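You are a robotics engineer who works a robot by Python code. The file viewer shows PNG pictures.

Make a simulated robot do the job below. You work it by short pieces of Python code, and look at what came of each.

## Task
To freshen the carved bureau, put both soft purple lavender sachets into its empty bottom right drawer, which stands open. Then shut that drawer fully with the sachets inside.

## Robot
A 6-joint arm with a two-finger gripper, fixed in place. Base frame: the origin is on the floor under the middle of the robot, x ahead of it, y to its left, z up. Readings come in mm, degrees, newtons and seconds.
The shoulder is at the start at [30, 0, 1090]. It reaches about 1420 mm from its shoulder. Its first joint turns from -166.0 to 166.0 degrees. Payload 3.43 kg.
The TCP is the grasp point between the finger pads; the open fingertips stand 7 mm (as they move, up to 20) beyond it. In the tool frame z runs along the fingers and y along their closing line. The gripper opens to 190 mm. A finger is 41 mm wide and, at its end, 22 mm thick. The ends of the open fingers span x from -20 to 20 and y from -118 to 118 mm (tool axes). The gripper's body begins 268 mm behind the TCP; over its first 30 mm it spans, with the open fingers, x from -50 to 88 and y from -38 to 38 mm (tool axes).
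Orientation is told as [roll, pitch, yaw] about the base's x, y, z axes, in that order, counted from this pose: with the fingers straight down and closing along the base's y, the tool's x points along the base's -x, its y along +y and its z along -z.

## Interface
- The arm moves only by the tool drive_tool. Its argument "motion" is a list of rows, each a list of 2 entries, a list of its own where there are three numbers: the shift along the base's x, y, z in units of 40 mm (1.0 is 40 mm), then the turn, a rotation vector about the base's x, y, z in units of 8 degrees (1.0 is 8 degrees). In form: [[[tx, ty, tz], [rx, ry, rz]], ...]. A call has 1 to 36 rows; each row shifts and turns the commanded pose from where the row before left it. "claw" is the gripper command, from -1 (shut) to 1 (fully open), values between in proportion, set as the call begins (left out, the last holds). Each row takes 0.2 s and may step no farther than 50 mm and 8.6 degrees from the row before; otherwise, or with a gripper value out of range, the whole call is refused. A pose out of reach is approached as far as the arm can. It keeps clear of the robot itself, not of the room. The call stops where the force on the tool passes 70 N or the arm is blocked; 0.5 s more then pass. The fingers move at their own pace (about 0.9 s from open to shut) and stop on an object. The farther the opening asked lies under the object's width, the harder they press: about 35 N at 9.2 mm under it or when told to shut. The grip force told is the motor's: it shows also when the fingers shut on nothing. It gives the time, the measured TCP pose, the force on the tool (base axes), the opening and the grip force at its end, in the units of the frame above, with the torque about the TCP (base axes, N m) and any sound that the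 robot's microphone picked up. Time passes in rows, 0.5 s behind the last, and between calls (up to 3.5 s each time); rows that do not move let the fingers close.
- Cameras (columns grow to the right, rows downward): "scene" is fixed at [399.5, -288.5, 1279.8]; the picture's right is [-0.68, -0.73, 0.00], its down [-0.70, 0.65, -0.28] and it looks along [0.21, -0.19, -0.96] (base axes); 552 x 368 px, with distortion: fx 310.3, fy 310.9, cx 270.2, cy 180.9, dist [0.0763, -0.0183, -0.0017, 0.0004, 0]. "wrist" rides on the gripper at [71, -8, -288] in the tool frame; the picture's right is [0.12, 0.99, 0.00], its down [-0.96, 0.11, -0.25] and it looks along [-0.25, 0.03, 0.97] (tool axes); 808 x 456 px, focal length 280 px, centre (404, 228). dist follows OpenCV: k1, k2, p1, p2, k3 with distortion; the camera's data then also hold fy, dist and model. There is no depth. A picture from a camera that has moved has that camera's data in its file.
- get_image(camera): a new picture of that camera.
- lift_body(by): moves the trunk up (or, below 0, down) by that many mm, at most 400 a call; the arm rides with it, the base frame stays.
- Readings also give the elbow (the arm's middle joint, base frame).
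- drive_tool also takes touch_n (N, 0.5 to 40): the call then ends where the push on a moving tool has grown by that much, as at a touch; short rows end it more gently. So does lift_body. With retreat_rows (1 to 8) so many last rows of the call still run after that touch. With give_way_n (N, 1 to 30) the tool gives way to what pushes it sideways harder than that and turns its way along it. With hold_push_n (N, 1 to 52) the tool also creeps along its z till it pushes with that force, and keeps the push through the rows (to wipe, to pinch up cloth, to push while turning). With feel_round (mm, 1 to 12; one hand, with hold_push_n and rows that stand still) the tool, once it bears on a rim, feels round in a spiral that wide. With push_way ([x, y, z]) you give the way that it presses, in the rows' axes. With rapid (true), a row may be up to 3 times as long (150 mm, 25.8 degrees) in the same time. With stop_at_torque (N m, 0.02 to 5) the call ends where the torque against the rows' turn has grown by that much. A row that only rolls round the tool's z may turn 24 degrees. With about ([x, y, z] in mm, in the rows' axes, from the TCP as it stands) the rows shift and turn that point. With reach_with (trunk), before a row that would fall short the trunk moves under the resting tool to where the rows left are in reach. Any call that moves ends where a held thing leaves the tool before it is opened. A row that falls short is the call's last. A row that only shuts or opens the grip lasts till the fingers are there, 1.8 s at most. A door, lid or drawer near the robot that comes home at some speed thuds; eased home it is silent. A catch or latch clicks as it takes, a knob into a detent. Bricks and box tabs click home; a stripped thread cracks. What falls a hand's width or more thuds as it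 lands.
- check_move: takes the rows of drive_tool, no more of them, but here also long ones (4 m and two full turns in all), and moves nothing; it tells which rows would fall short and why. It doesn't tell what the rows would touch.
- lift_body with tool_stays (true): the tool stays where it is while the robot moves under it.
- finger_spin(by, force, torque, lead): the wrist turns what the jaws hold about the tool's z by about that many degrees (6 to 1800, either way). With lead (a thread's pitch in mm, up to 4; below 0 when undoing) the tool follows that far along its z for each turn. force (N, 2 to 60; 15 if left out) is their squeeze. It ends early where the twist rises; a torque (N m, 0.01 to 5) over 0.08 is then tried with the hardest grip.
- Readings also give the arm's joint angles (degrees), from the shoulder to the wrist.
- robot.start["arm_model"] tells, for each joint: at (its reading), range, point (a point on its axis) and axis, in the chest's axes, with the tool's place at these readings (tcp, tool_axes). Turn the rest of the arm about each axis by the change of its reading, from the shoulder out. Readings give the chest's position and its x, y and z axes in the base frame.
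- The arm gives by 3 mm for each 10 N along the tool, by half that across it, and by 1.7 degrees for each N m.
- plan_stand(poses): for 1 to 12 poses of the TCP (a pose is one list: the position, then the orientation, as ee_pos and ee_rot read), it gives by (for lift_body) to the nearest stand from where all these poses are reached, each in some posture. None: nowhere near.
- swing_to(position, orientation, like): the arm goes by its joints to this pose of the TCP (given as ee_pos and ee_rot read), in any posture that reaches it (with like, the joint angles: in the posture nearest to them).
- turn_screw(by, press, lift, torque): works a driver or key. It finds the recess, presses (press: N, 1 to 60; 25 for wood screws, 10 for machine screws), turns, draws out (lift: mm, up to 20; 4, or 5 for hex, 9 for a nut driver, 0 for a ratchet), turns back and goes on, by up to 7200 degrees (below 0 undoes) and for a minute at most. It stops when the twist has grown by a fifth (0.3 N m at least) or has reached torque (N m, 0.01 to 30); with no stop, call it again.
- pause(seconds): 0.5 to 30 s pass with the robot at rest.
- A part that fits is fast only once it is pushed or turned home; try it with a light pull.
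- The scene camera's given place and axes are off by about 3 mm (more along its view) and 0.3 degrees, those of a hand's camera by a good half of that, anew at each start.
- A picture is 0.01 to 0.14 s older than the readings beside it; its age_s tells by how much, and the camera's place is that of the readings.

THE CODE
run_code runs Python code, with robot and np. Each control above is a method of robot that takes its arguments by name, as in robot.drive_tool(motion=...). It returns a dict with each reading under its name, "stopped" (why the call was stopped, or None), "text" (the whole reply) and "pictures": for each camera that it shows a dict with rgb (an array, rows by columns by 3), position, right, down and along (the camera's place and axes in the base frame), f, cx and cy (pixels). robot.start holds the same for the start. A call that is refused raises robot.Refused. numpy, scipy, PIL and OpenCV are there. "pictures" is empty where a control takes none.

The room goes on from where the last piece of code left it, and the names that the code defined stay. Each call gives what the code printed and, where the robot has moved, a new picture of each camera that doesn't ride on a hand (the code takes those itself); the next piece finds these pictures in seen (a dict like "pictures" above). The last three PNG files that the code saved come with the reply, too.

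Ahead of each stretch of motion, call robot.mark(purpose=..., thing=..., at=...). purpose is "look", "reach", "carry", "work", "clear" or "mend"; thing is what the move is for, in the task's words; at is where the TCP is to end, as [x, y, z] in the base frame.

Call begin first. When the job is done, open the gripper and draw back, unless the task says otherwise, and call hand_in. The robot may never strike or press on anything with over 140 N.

Request:
begin()

```text
The code runs in /workdir/runs/start0.
time: 0.0
ee_pos: [696.1, -295.5, 271.3]
ee_rot: [0.0, 0.1, -0.1]
force: [-0.4, -0.1, -0.4]
ft_torque: [-0.04, -0.01, -0.01]
width: 189.8
finger_force: 0.0
joint angles: [23.9, 85.4, 0.0, 79.4, 0.0, 15.3, -23.9]
elbow: [551.0, -230.7, 1091.1]
trunk travel left (down, up): [-67.0, 373.0]
chest position: [1.3, -0.2, 1088.9]
chest axes: [[1.0, -0.0004, -0.0011], [0.0004, 1.0, 0.0001], [0.0011, -0.0001, 1.0]]
at 0 s; pictures: scene
```

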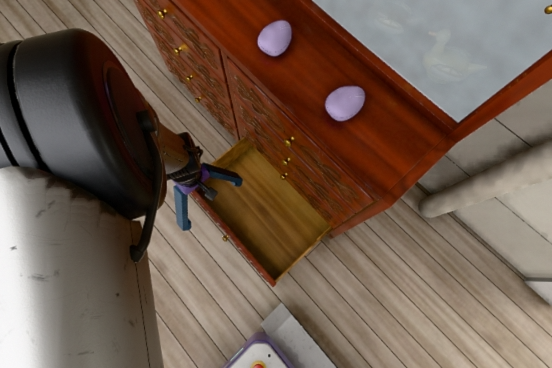

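```python
from PIL import Image
import cv2
print(robot.start.keys())
print(robot.start['text'])
print(robot.start['arm_model'])
s=robot.get_image(camera='scene'); w=robot.get_image(camera='wrist')
S=s['pictures']['scene']; W=w['pictures']['wrist']
for p in (S,W):
    print({k:v for k,v in p.items() if k!='rgb'})
Image.fromarray(S['rgb']).resize((552*3,368*3),Image.BICUBIC).save('scene0.png')
Image.fromarray(W['rgb']).resize((808*2,456*2),Image.BICUBIC).save('wrist0.png')
```

```text
dict_keys(['stopped', 'text', 'time', 'ee_pos', 'ee_rot', 'force', 'ft_torque', 'width', 'finger_force', 'joint angles', 'elbow', 'trunk travel left (down, up)', 'chest position', 'chest axes', 'pictures', 'arm_model'])
time: 0.0
ee_pos: [696.1, -295.5, 271.3]
ee_rot: [0.0, 0.1, -0.1]
force: [-0.4, -0.1, -0.4]
ft_torque: [-0.04, -0.01, -0.01]
width: 189.8
finger_force: 0.0
joint angles: [23.9, 85.4, 0.0, 79.4, 0.0, 15.3, -23.9]
elbow: [551.0, -230.7, 1091.1]
trunk travel left (down, up): [-67.0, 373.0]
chest position: [1.3, -0.2, 1088.9]
chest axes: [[1.0, -0.0004, -0.0011], [0.0004, 1.0, 0.0001], [0.0011, -0.0001, 1.0]]
{'at': [23.88, 85.36, 0.0, 79.35, 0.04, 15.28, -23.9], 'range': [[-164.0, 164.0], [-84.0, 118.0], [0.0, 0.0], [2.0, 147.0], [-164.0, 164.0], [-115.0, 115.0], [-172.0, 172.0]], 'point': [[29.0, 0.0, -176.5], [28.8, 0.1, 1.5], [184.7, -68.9, 15.5], [551.7, -231.4, 3.4], [624.7, -263.7, -117.4], [695.5, -294.9, -399.4], [695.5, -294.9, -469.4]], 'axis': [[0.0011, -0.0001, -1.0], [0.4048, 0.9144, 0.0004], [0.0, 0.0, 0.0], [0.4048, 0.9144, 0.0004], [0.2421, -0.1068, -0.9643], [0.4054, 0.9142, 0.0006], [0.0013, 0.0001, -1.0]], 'slides': [False, False, False, False, False, False, False], 'tcp': [696.0, -294.9, -814.4], 'tool_axes': [[-1.0, 0.0003, -0.0013], [0.0003, 1.0, 0.0001], [0.0013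, 0.0001, -1.0]]}
{'position': array([ 399.5, -288.5, 1279.8]), 'right': array([-0.679 , -0.7341,  0.    ]), 'down': array([-0.704 ,  0.6512, -0.2836]), 'along': array([ 0.2082, -0.1925, -0.959 ]), 'f': 310.3, 'cx': 270.2, 'cy': 180.9, 'fy': 310.9, 'dist': array([ 0.0763, -0.0183, -0.0017,  0.0004,  0.    ]), 'model': 'radial', 'age_s': 0.113}
{'position': array([ 626.1, -303.2,  559. ]), 'right': array([-1.194e-01,  9.929e-01,  4.000e-04]), 'down': array([0.9622, 0.1156, 0.2467]), 'along': array([ 0.2449,  0.0298, -0.9691]), 'f': 280.3, 'cx': 404.0, 'cy': 228.0, 'age_s': 0.11}
at 0 s; pictures: scene0.png, wrist0.png
```

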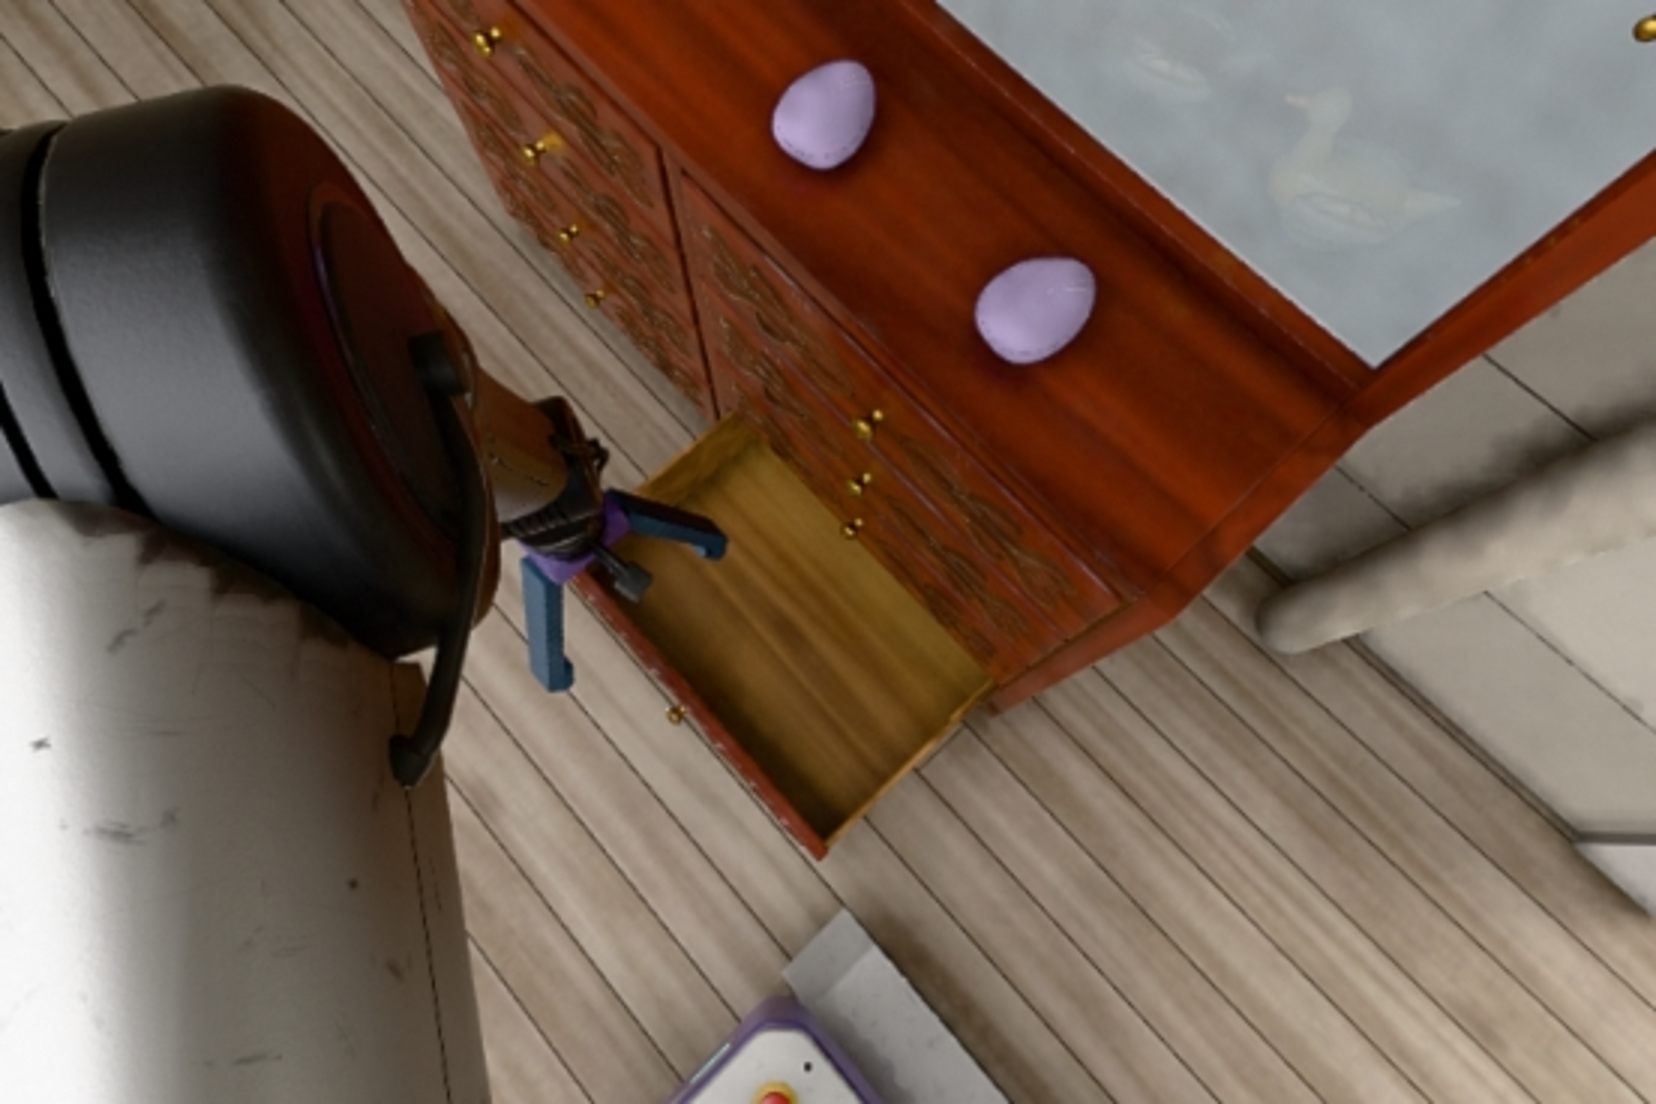

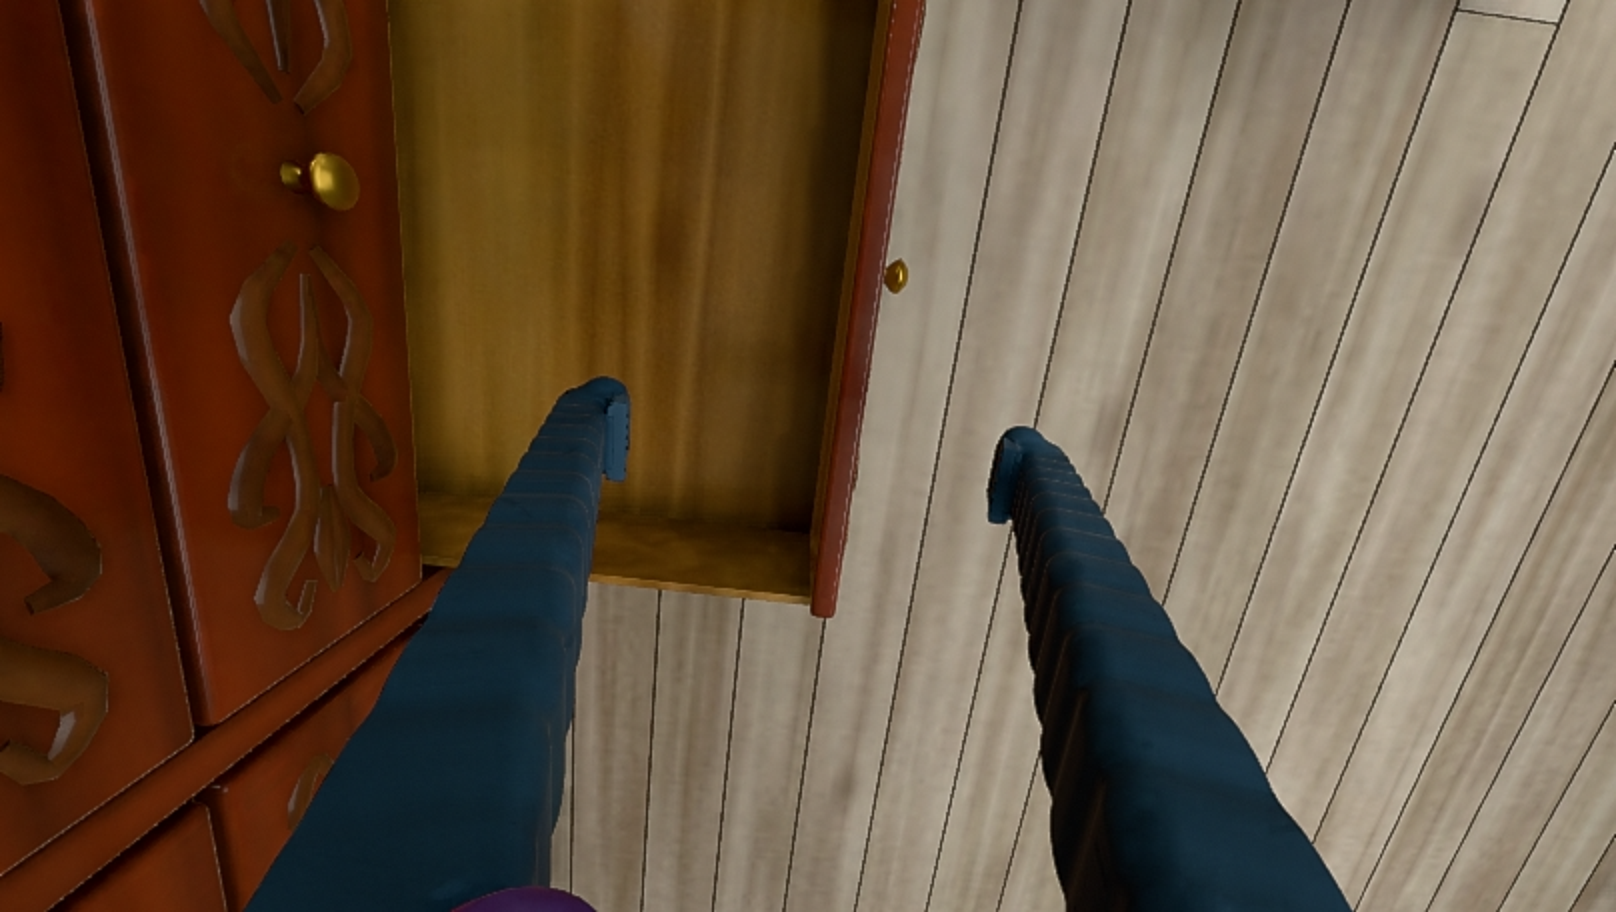

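```python
def ray(P,u,v):
    fx=P['f']; fy=P.get('fy',fx)
    K=np.array([[fx,0,P['cx']],[0,fy,P['cy']],[0,0,1.]])
    d=P.get('dist',np.zeros(5))
    x,y=cv2.undistortPoints(np.array([[[u,v]]],float),K,np.array(d,float))[0,0]
    r=P['right']*x+P['down']*y+P['along']
    return np.array(P['position'],float), r/np.linalg.norm(r)
def proj(P,X):
    X=np.atleast_2d(np.array(X,float))-P['position']
    c=np.stack([X@P['right'],X@P['down'],X@P['along']],1)
    fx=P['f']; fy=P.get('fy',fx)
    K=np.array([[fx,0,P['cx']],[0,fy,P['cy']],[0,0,1.]])
    return cv2.projectPoints(c,np.zeros(3),np.zeros(3),K,np.array(P.get('dist',np.zeros(5)),float))[0][:,0]
def tri(*rs):
    A=np.zeros((3,3));b=np.zeros(3)
    for o,d in rs:
        M=np.eye(3)-np.outer(d,d);A+=M;b+=M@o
    X=np.linalg.solve(A,b)
    return X.round(1),[round(float(np.linalg.norm(np.cross(X-o,d))),1) for o,d in rs]
def hit(r,ax,val):
    o,d=r; return (o+d*(val-o[ax])/d[ax]).round(1)
def rs(u,v,P=None,k=3): return ray(S if P is None else P,(u+.5)/k-.5,(v+.5)/k-.5)
def rw(u,v,P=None,k=2): return ray(W if P is None else P,(u+.5)/k-.5,(v+.5)/k-.5)
def crop(P,x0,y0,x1,y1,k,name,gain=1.0):
    a=np.clip(255*(P['rgb'][y0:y1,x0:x1]/255.)**(1/gain),0,255).astype(np.uint8)
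    Image.fromarray(a).resize(((x1-x0)*k,(y1-y0)*k),Image.BICUBIC).save(name)
print('knob open',tri(rs(676,714),rw(897,275)))
print('knob 2',tri(rs(850,530),rw(333,181)))
print('drawer far back corner',tri(rs(730,415),rw(422,565)))
crop(S,160,110,400,300,6,'a.png',1.4)
crop(S,230,0,420,140,8,'b.png',1.2)
```

```text
knob open (array([ 594.5, -251.2,  180.7]), [1.9, 1.9])
knob 2 (array([ 596.3, -530.5,  277. ]), [3.7, 3.7])
drawer far back corner (array([ 821.7, -542.1,  210.5]), [1.4, 1.4])
at 0 s; pictures: a.png, b.png
```

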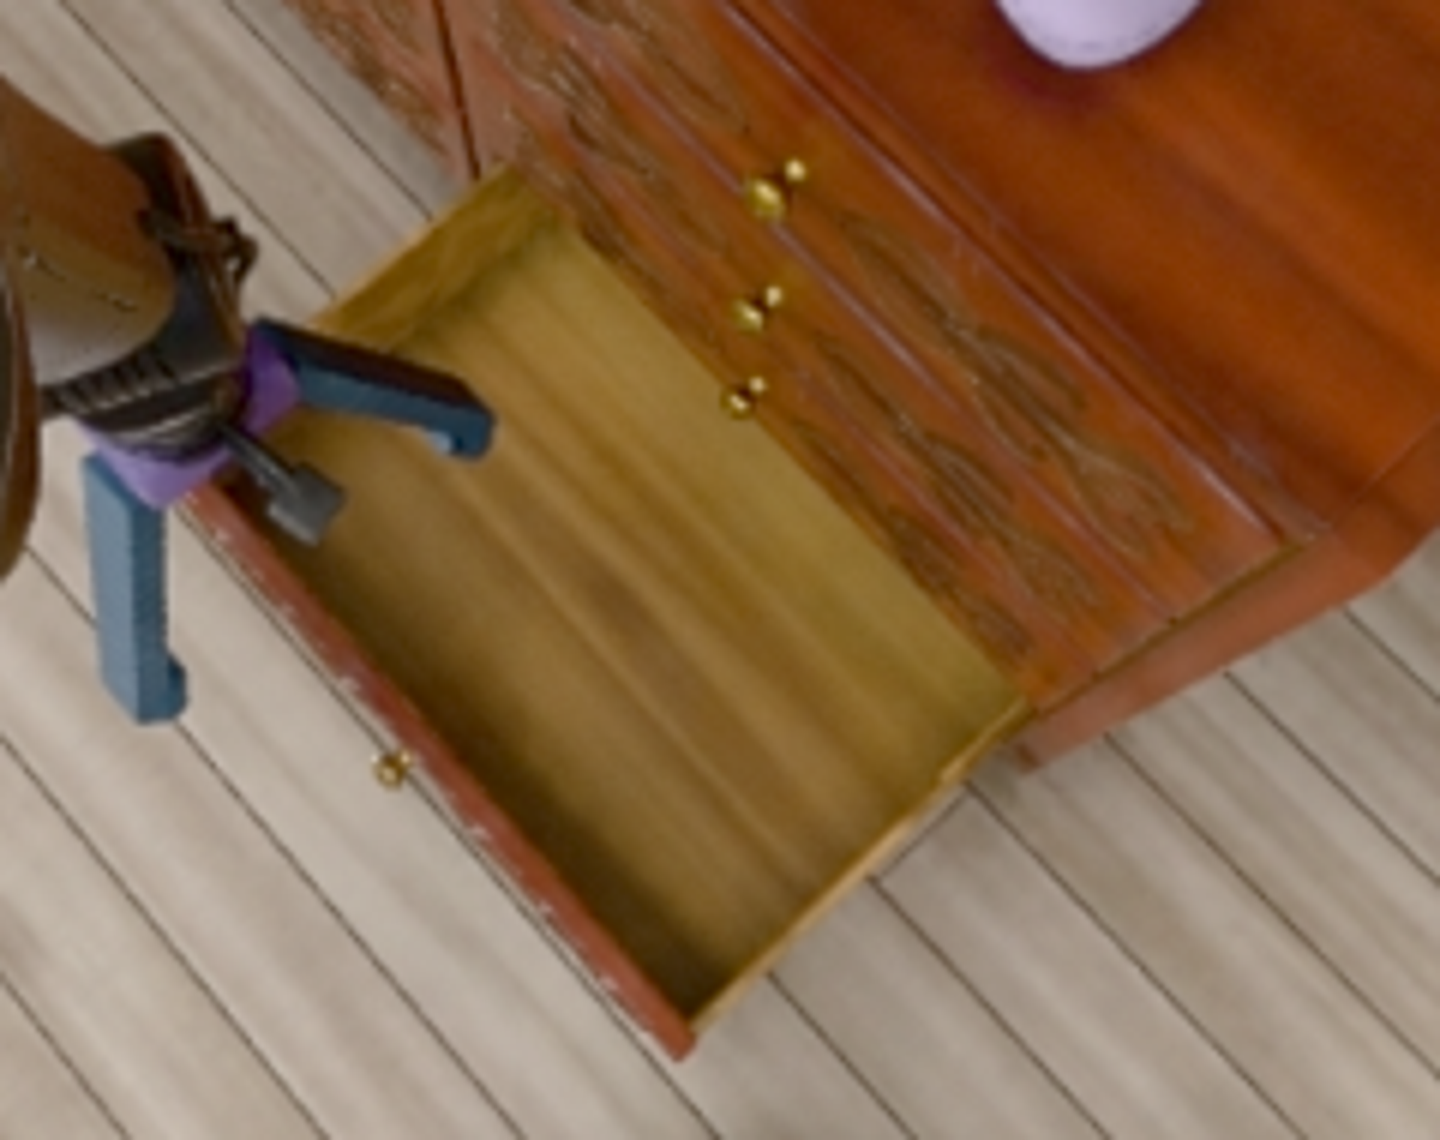

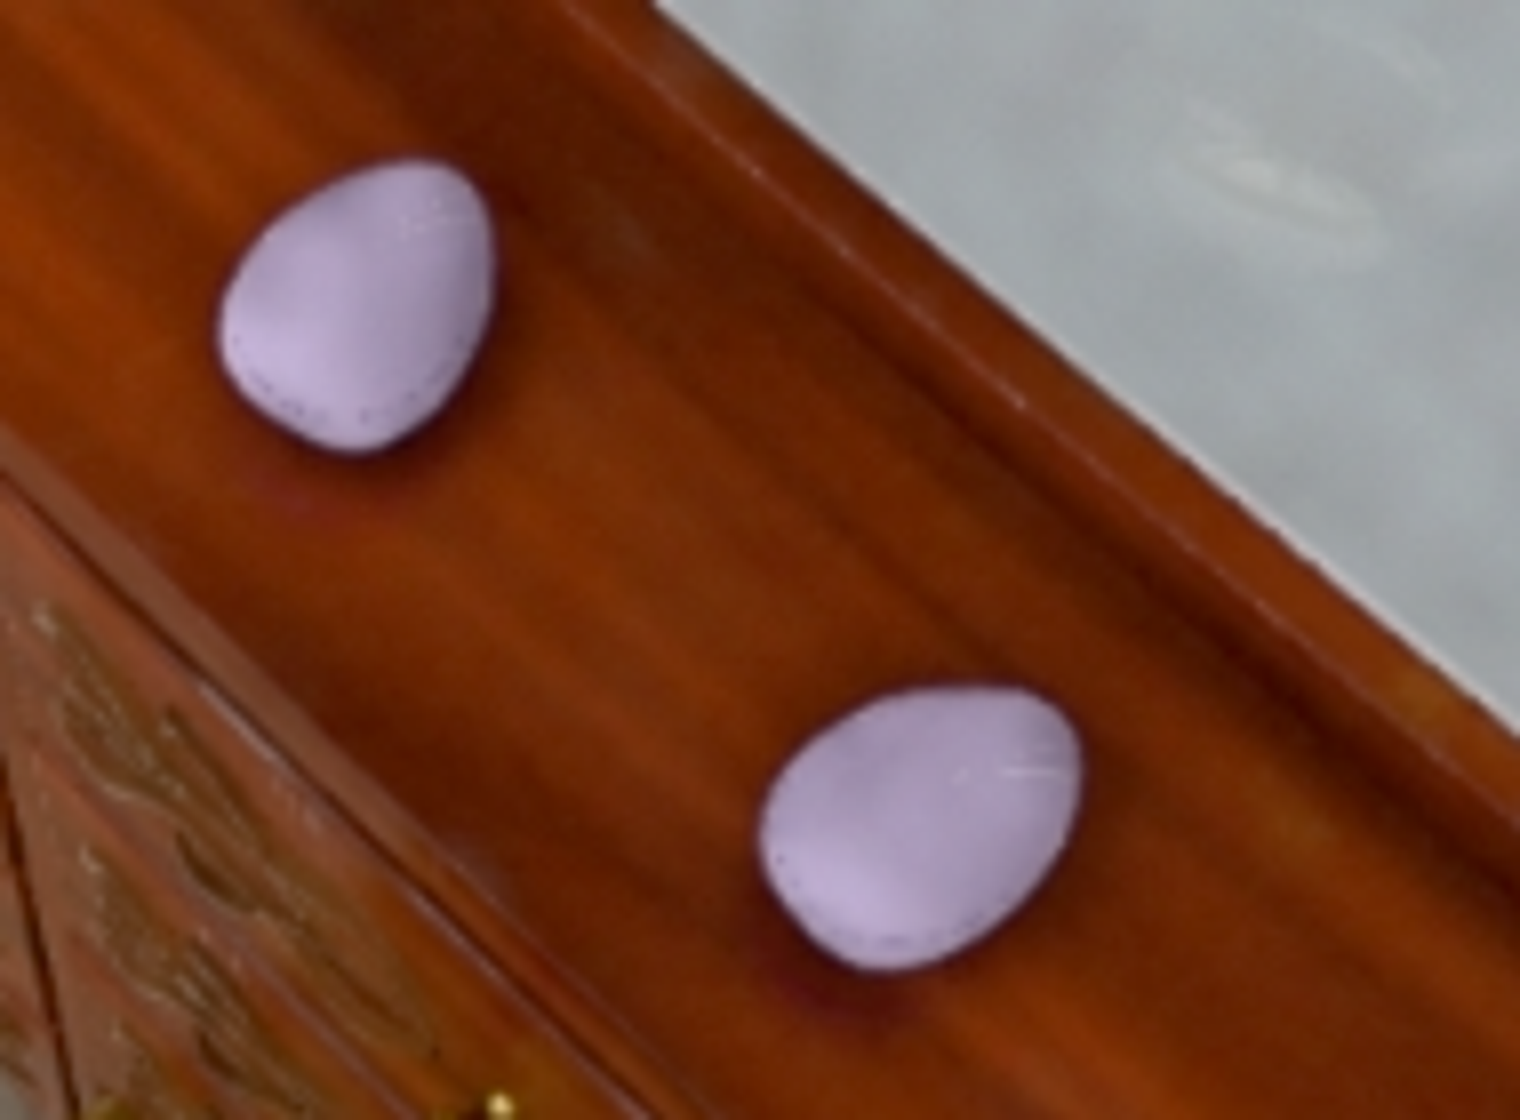

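```python
def rc(P,u,v,x0,y0,k): return ray(P,(u+.5)/k-.5+x0,(v+.5)/k-.5+y0)
ra=lambda u,v: rc(S,u,v,160,110,6)
for uv in [(764,199),(750,315),(738,402),(389,770)]:
    print(uv,hit(ra(*uv),0,595), hit(ra(*uv),1,-520),tri(ra(*uv),rw(333,181)))
for uv in [(487,42),(533,152),(567,237),(594,300)]:
    print(uv,hit(rs(*uv),1,-520))
print('floor corner',hit(ra(1027,772),2,0))
print('front top near',[hit(ra(683,1058),2,z) for z in (200,220,240)])
print('front top far',[hit(rw(822,613),2,z) for z in (200,220,240)])
print('front top near wrist',[hit(rw(908,0),2,z) for z in (200,220,240)])
for z in (600,650,700,750):
    print(z,'sachets',hit(rs(825,115),2,z),hit(rs(1035,310),2,z),'top edge',hit(rs(520,0),2,z),hit(rs(1145,590),2,z),'back',hit(rs(1340,402),2,z))
crop(W,100,0,500,330,4,'a.png',1.6)
crop(S,330,0,552,260,6,'b.png',1.6)
```

```text
(764, 199) [ 595.  -524.8  579.2] [ 591.  -520.   593.4] (array([ 631.8, -583.7,  275.2]), [59.5, 59.5])
(750, 315) [ 595.  -525.5  440.2] [ 590.5 -520.   459.7] (array([ 612.2, -557.7,  266.6]), [27.0, 27.0])
(738, 402) [ 595.  -524.9  301.6] [ 590.9 -520.   322. ] (array([ 596.4, -528.4,  279.4]), [3.4, 3.4])
(389, 770) [ 595.  -250.8  177.7] [-802.3 -520.  8054.6] (array([ 578. , -280.8,  557.4]), [52.5, 52.5])
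(487, 42) [1057.5 -520.   618.1]
(533, 152) [1058.7 -520.   483.6]
(567, 237) [1064.5 -520.   338.4]
(594, 300) [1063.4 -520.   205.8]
floor corner [ 332.5 -561.2    0. ]
front top near [array([ 363.7, -269.6,  200. ]), array([ 364.3, -269.9,  220. ]), array([ 365. , -270.3,  240. ])]
front top far [array([ 829.7, -268.9,  200. ]), array([ 818.4, -270.8,  220. ]), array([ 807. , -272.7,  240. ])]
front top near wrist [array([ 454.3, -268.9,  200. ]), array([ 463.9, -270.8,  220. ]), array([ 473.5, -272.7,  240. ])]
600 sachets [ 822.3 -695.2  600. ] [ 568.9 -692.7  600. ] top edge [1091.3 -575.5  600. ] [ 352.4 -582.4  600. ] back [ 352.  -804.1  600. ]
650 sachets [ 791.2 -665.3  650. ] [ 556.4 -663.   650. ] top edge [1040.4 -554.4  650. ] [ 355.9 -560.8  650. ] back [ 355.5 -766.2  650. ]
700 sachets [ 760.1 -635.4  700. ] [ 544.  -633.2  700. ] top edge [ 989.5 -533.3  700. ] [ 359.3 -539.2  700. ] back [ 359.  -728.2  700. ]
750 sachets [ 729.  -605.5  750. ] [ 531.5 -603.5  750. ] top edge [ 938.6 -512.2  750. ] [ 362.8 -517.6  750. ] back [ 362.5 -690.3  750. ]
at 0 s; pictures: a.png, b.png
```

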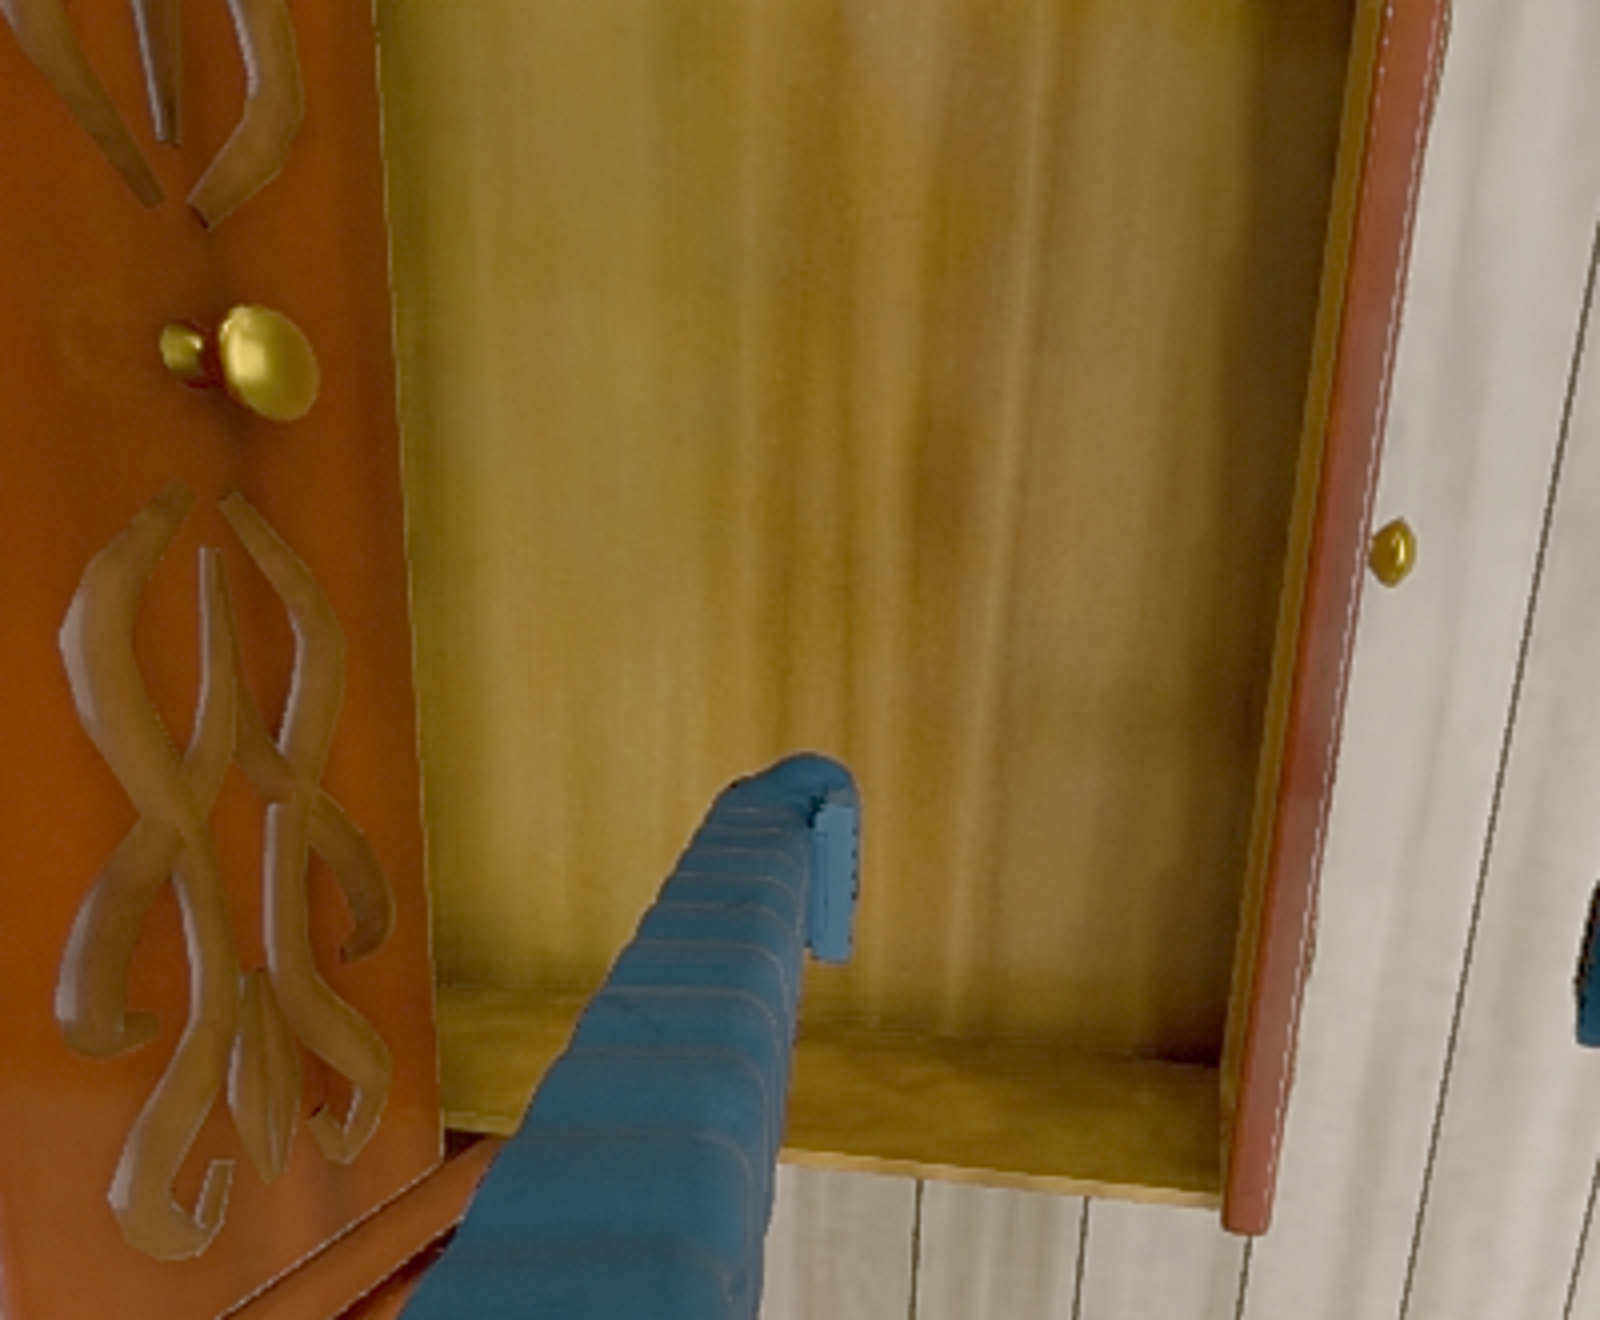

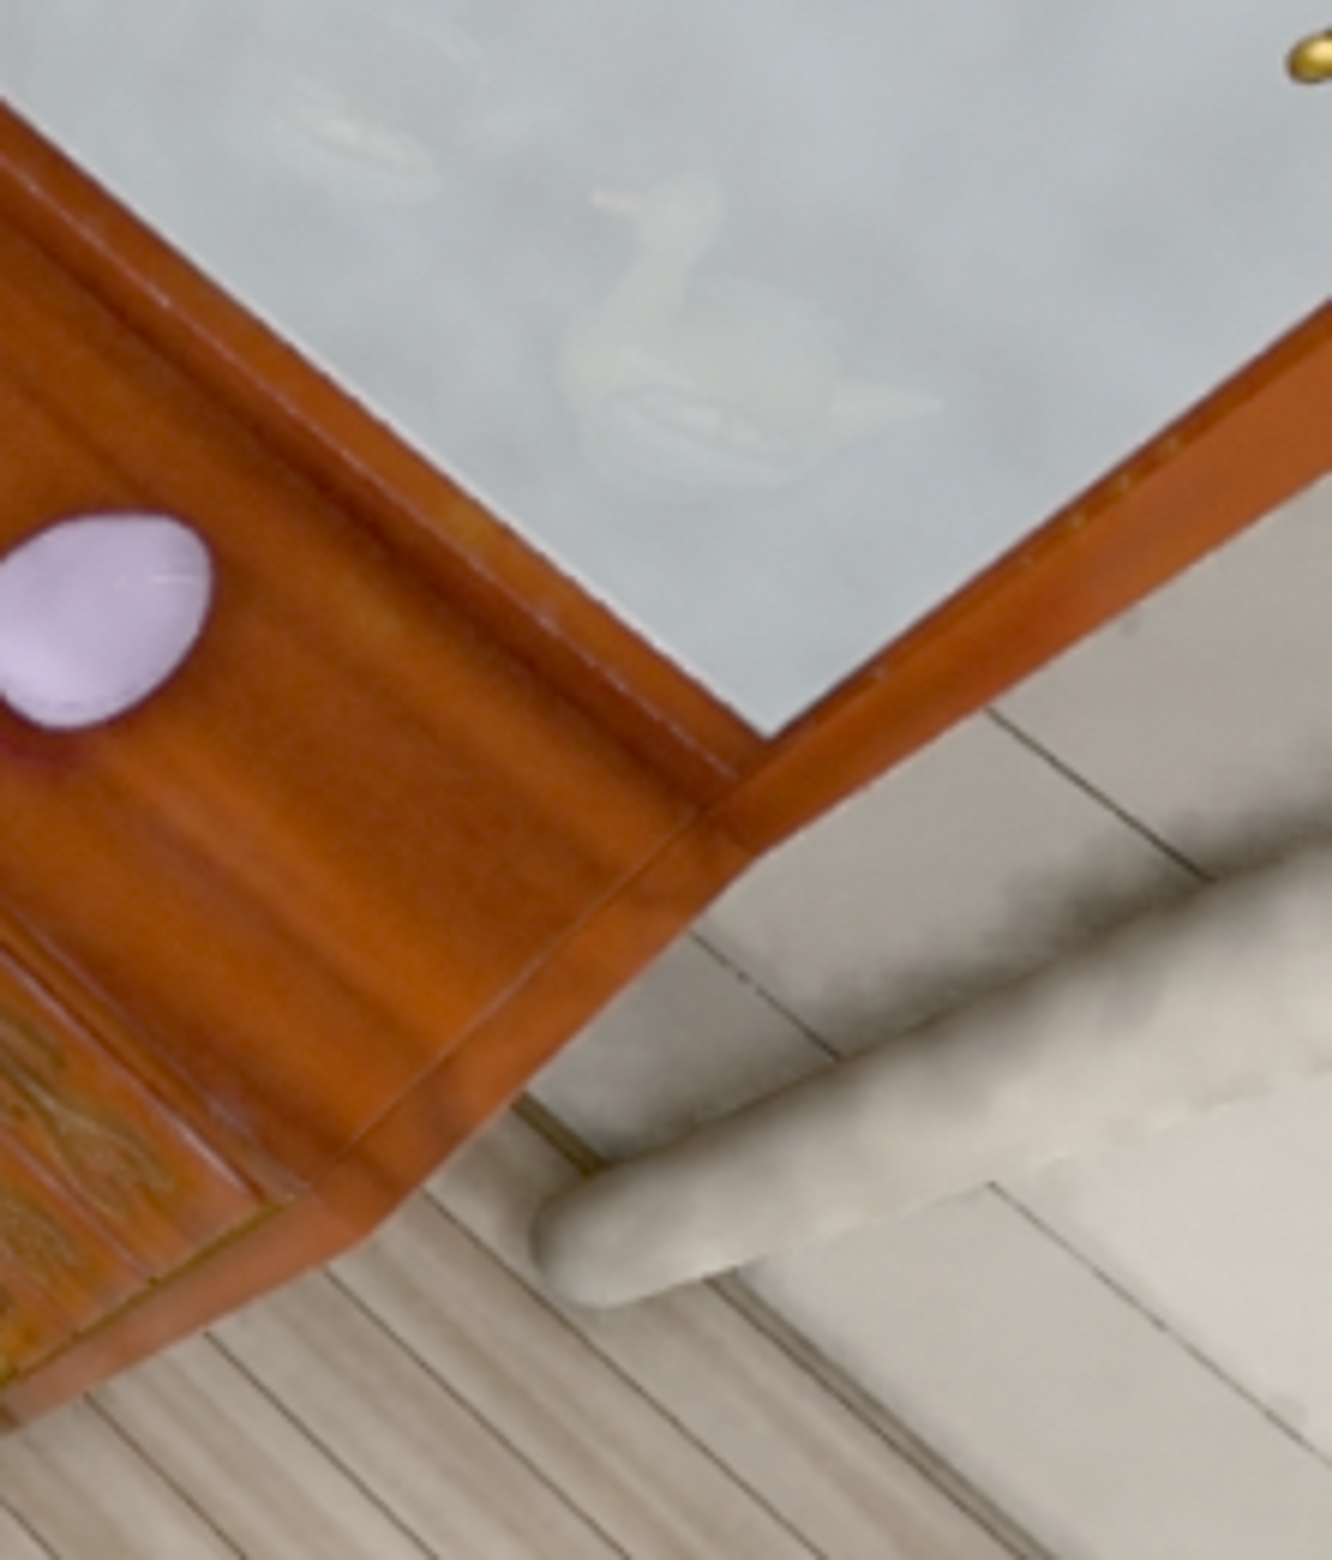

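```python
from scipy.spatial.transform import Rotation as Ro, Slerp
from scipy.interpolate import CubicSpline, PchipInterpolator
print('hutch knob',[hit(ray(S,549,9),1,y) for y in (-700,-730,-750)])
print('hutch glass corner',[hit(rs(1375,368),1,y) for y in (-740,-760,-780)],[hit(rs(1655,150),1,y) for y in (-740,-760,-780)])
def purple(P,minarea=60):
    a=P['rgb'].astype(int)
    m=((a[...,2]>a[...,1]+10)&(a[...,0]>a[...,1]+3)&(a[...,1]>60)).astype(np.uint8)
    m=cv2.morphologyEx(m,cv2.MORPH_OPEN,np.ones((3,3),np.uint8))
    cs,_=cv2.findContours(m,cv2.RETR_EXTERNAL,cv2.CHAIN_APPROX_NONE)
    return [c[:,0].astype(float) for c in cs if cv2.contourArea(c)>minarea]
def shape(P,c,z):
    X=np.array([hit(ray(P,*p),2,z) for p in c])[:,:2].astype(np.float32)
    M=cv2.moments(X); cx,cy=M['m10']/M['m00'],M['m01']/M['m00']
    C=np.array([[M['mu20'],M['mu11']],[M['mu11'],M['mu02']]])/M['m00']
    e,v=np.linalg.eigh(C); L=v[:,1]*(1 if v[1,1]<0 else -1); Wd=np.array([-L[1],L[0]])
    return dict(c=np.round([cx,cy],1),ang=round(float(np.degrees(np.arctan2(L[1],L[0]))),1),L=round(float(np.ptp(X@L)),1),W=round(float(np.ptp(X@Wd)),1))
for c in purple(S): print(shape(S,c,680))
R0=Ro.from_matrix(np.diag([-1.,1,-1]))
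def rot(rpy): return Ro.from_euler('xyz',rpy,degrees=True)
def lean(yaw,deg): # fingers point towards -y by deg
    return Ro.from_euler('x',-deg,degrees=True)*Ro.from_euler('z',yaw,degrees=True)
print((lean(-90,15)*R0).as_matrix().round(2), lean(-90,15).as_euler('xyz',degrees=True))
cmd=dict(p=np.array(robot.start['ee_pos'],float),R=rot(robot.start['ee_rot']))
def plan(ctrl,R1=None,step=40,rstep=7,rspan=(0,1),ease=True,start=None):
    st=start or cmd
    P=np.array([st['p']]+[np.array(c,float) for c in ctrl]); R1=st['R'] if R1 is None else R1
    from math import comb
    n=len(P)-1; t=np.linspace(0,1,600)
    B=sum(comb(n,i)*(t**i*(1-t)**(n-i))[:,None]*P[i] for i in range(n+1))
    s=np.r_[0,np.cumsum(np.linalg.norm(np.diff(B,axis=0),axis=1))]
    rv=(R1*st['R'].inv()).as_rotvec(degrees=True)
    for N in range(1,80):
        wgt=np.ones(N)
        if ease and N>=5: wgt[[0,-1]]=.4; wgt[[1,-2]]=.75
        f=np.r_[0,np.cumsum(wgt)]/wgt.sum()
        g=np.clip((f-rspan[0])/(rspan[1]-rspan[0]),0,1)
        if np.diff(f).max()*s[-1]<=step and np.diff(g).max()*np.linalg.norm(rv)<=rstep: break
    Q=np.stack([np.interp(f*s[-1],s,B[:,k]) for k in range(3)],1)
    rows=[[((Q[i+1]-Q[i])/40).tolist(),(rv*(g[i+1]-g[i])/8).tolist()] for i in range(N)]
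    return dict(rows=rows,Q=Q,p=Q[-1],R=R1)
def go(pl,**k):
    r=robot.drive_tool(motion=pl['rows'],**k)
    if r['stopped']: cmd.update(p=np.array(r['ee_pos'],float),R=rot(r['ee_rot']))
    else: cmd.update(p=pl['p'],R=pl['R'])
    print(r['text']); return r
pl=plan([[690,-300,600],[610,-330,830],[560,-540,800]],lean(-90,15))
print(pl['Q'].round()); print(robot.check_move(motion=pl['rows'])['text'])
```

```text
hutch knob [array([ 399.1, -700. ,  990.2]), array([ 399.1, -730. ,  969.1]), array([ 399.1, -750. ,  955. ])]
hutch glass corner [array([ 361.2, -740. ,  729.1]), array([ 359.5, -760. ,  704.7]), array([ 357.8, -780. ,  680.3])] [array([ 360.3, -740. ,  926.7]), array([ 358.6, -760. ,  911. ]), array([ 356.9, -780. ,  895.4])]
{'c': array([ 283.7, -214.1]), 'ang': -179.6, 'L': 39.6, 'W': 5.7}
{'c': array([ 340.3, -185.2]), 'ang': -88.4, 'L': 39.1, 'W': 13.2}
{'c': array([ 550.7, -646.8]), 'ang': -91.2, 'L': 95.2, 'W': 70.6}
{'c': array([ 773.7, -648.4]), 'ang': -67.7, 'L': 97.8, 'W': 71.7}
[[-0.    1.    0.  ]
 [ 0.97  0.   -0.26]
 [-0.26 -0.   -0.97]] [-6.36110936e-15 -1.50000000e+01 -9.00000000e+01]
[[ 696. -296.  271.]
 [ 696. -296.  287.]
 [ 695. -296.  317.]
 [ 693. -297.  356.]
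 [ 690. -299.  395.]
 [ 687. -301.  435.]
 [ 682. -304.  474.]
 [ 677. -308.  513.]
 [ 671. -313.  552.]
 [ 664. -319.  590.]
 [ 656. -328.  628.]
 [ 646. -339.  664.]
 [ 636. -353.  700.]
 [ 624. -371.  732.]
 [ 610. -395.  761.]
 [ 597. -425.  783.]
 [ 583. -459.  797.]
 [ 572. -496.  802.]
 [ 564. -525.  802.]
 [ 560. -540.  800.]]
every row is in reach
at 0 s; pictures: scene
```

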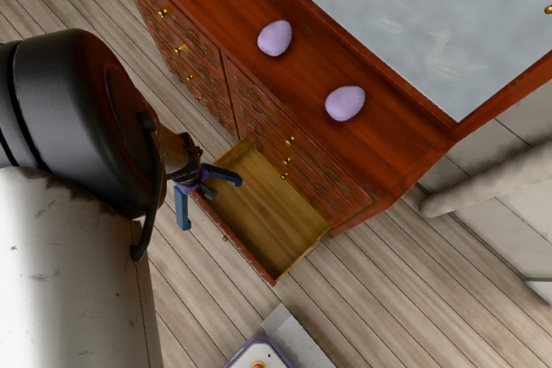

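```python
robot.mark(purpose='reach',thing='first lavender sachet',at=[551,-647,680])
r=go(pl,claw=0.25)
W1=robot.get_image(camera='wrist')['pictures']['wrist']
print({k:v for k,v in W1.items() if k!='rgb'})
crop(W1,0,0,808,456,2,'w1.png',1.3)
```

```text
time: 4.9
ee_pos: [559.9, -541.3, 799.3]
ee_rot: [0.0, -15.1, -89.7]
force: [0.0, 0.1, 1.0]
ft_torque: [0.01, 0.0, -0.02]
width: 119.4
finger_force: 0.1
joint angles: [39.3, 37.6, 0.0, 104.6, -23.4, 30.2, 70.0]
elbow: [328.2, -242.1, 1516.4]
joints allow a turn about the tool's z of: [100.0, -240.0]
trunk travel left (down, up): [-67.0, 373.0]
chest position: [0.9, -0.1, 1088.9]
chest axes: [[1.0, -0.0002, -0.0007], [0.0002, 1.0, 0.0], [0.0007, 0.0, 1.0]]
{'position': array([ 551.5, -396.1, 1060.8]), 'right': array([ 0.9921,  0.1214, -0.0311]), 'down': array([ 0.121 , -0.8638,  0.4891]), 'along': array([ 0.0325, -0.489 , -0.8716]), 'f': 280.3, 'cx': 404.0, 'cy': 228.0, 'age_s': 0.086}
at 5 s; pictures: scene, w1.png
```

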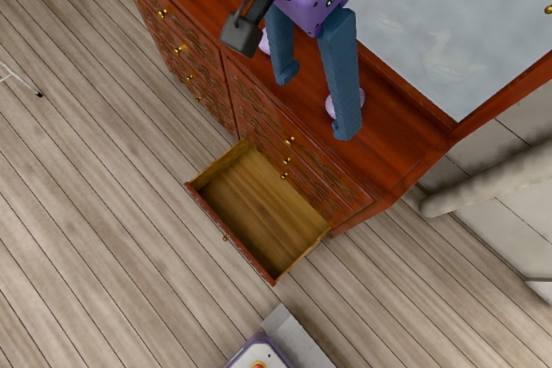

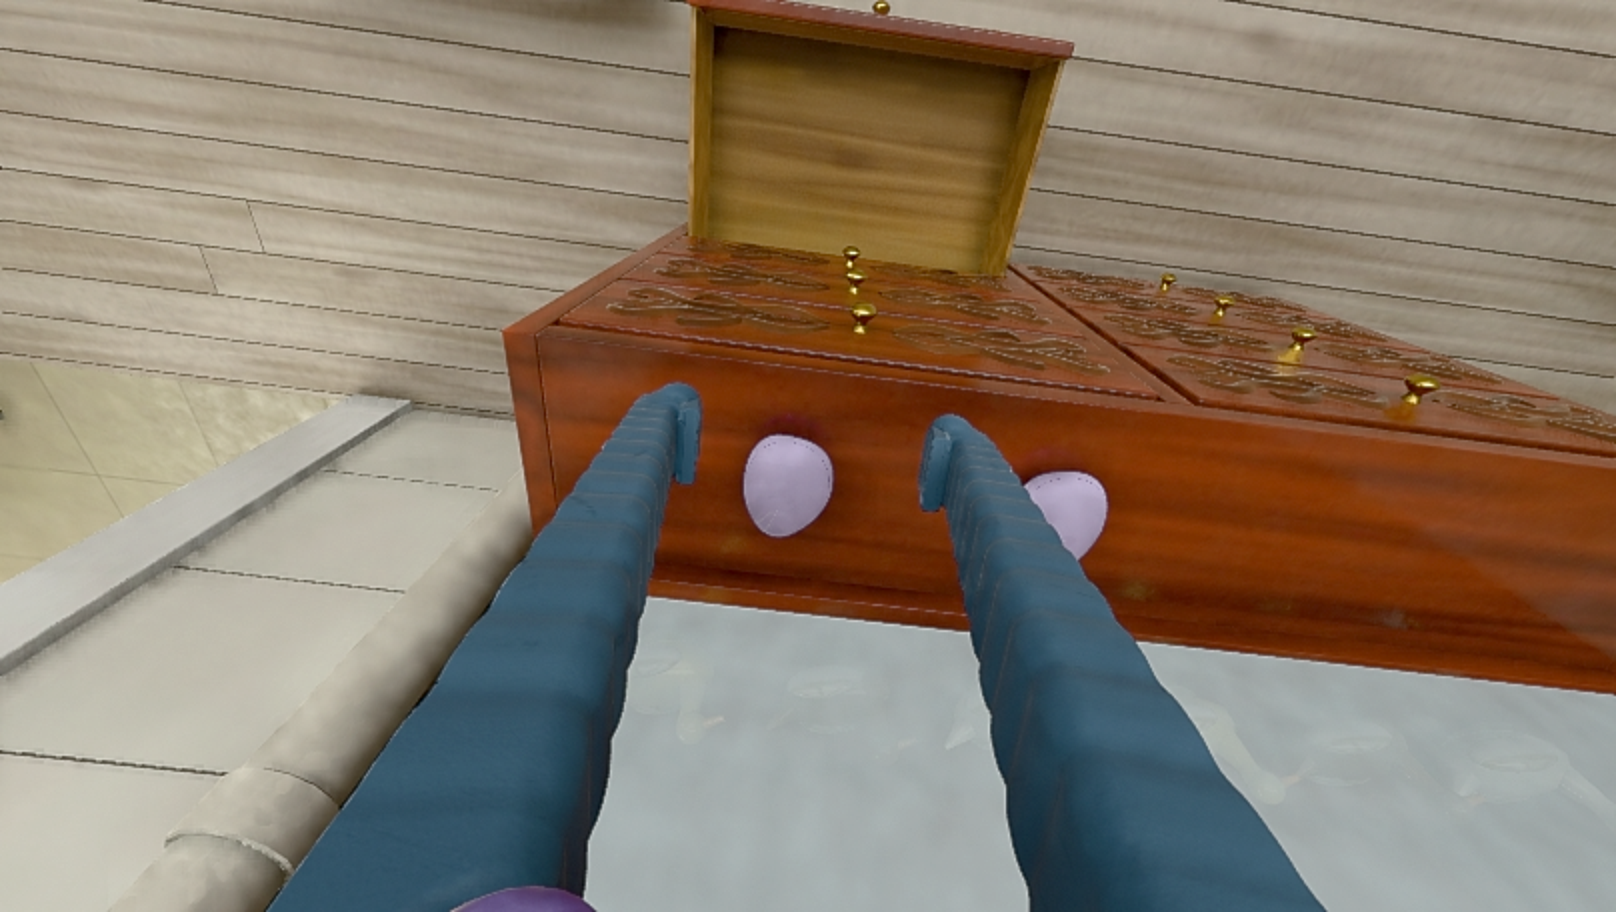

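```python
S1=seen['scene']
crop(W1,230,130,570,310,5,'a.png',1.4)
crop(W1,320,0,560,180,6,'b.png',1.6)
crop(S1,170,110,410,300,6,'c.png',1.5)
cS=purple(S); cW=purple(W1)
def cen(c):
    M=cv2.moments(c.astype(np.float32)); return M['m10']/M['m00'],M['m01']/M['m00']
print([cen(c) for c in cS],[cen(c) for c in cW])
for c in cW: print(shape(W1,c,680), tri(ray(S,*cen(cS[2])),ray(W1,*cen(c))))
print('knobs',tri(ra(764,199),rw(864,311,W1)),tri(ra(750,315),rw(855,275,W1)),tri(ra(738,402),rw(851,252,W1),rw(333,181)),tri(ra(389,770),rw(881,7,W1),rw(897,275)))
print('corner',tri(rc(S,362,1243,330,0,6),rw(503,331,W1)))
```

```text
[(284.50677506775065, 358.1761517615176), (249.46464646464648, 343.39562289562286), (344.59336305101533, 102.2096747564801), (274.6101792943898, 37.664160401002505)] [(256.0574712643678, 453.77011494252866), (535.5207743153919, 253.11063896757943), (392.852581055931, 241.56557939073366)]
{'c': array([  226.2, -1427.3]), 'ang': -167.9, 'L': 118.8, 'W': 25.2} (array([ 497. , -470.5, 1013.1]), [33.6, 33.6])
{'c': array([ 782.4, -628. ]), 'ang': -48.9, 'L': 94.4, 'W': 49.6} (array([ 381.2, -235.2, 1347.9]), [10.9, 10.9])
{'c': array([ 551. , -639.5]), 'ang': -93.6, 'L': 95.8, 'W': 70.4} (array([ 551.5, -646.8,  671.7]), [3.9, 3.9])
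knobs (array([ 598.2, -523. ,  572.9]), [4.1, 4.1]) (array([ 593.7, -517.1,  455. ]), [4.6, 4.6]) (array([ 596.7, -521.7,  287.8]), [6.4, 4.8, 2.9]) (array([ 594.8, -249. ,  188.5]), [2.8, 3.8, 1.9])
corner (array([ 332. , -546.8,  667. ]), [2.7, 2.7])
at 5 s; pictures: a.png, b.png, c.png
```

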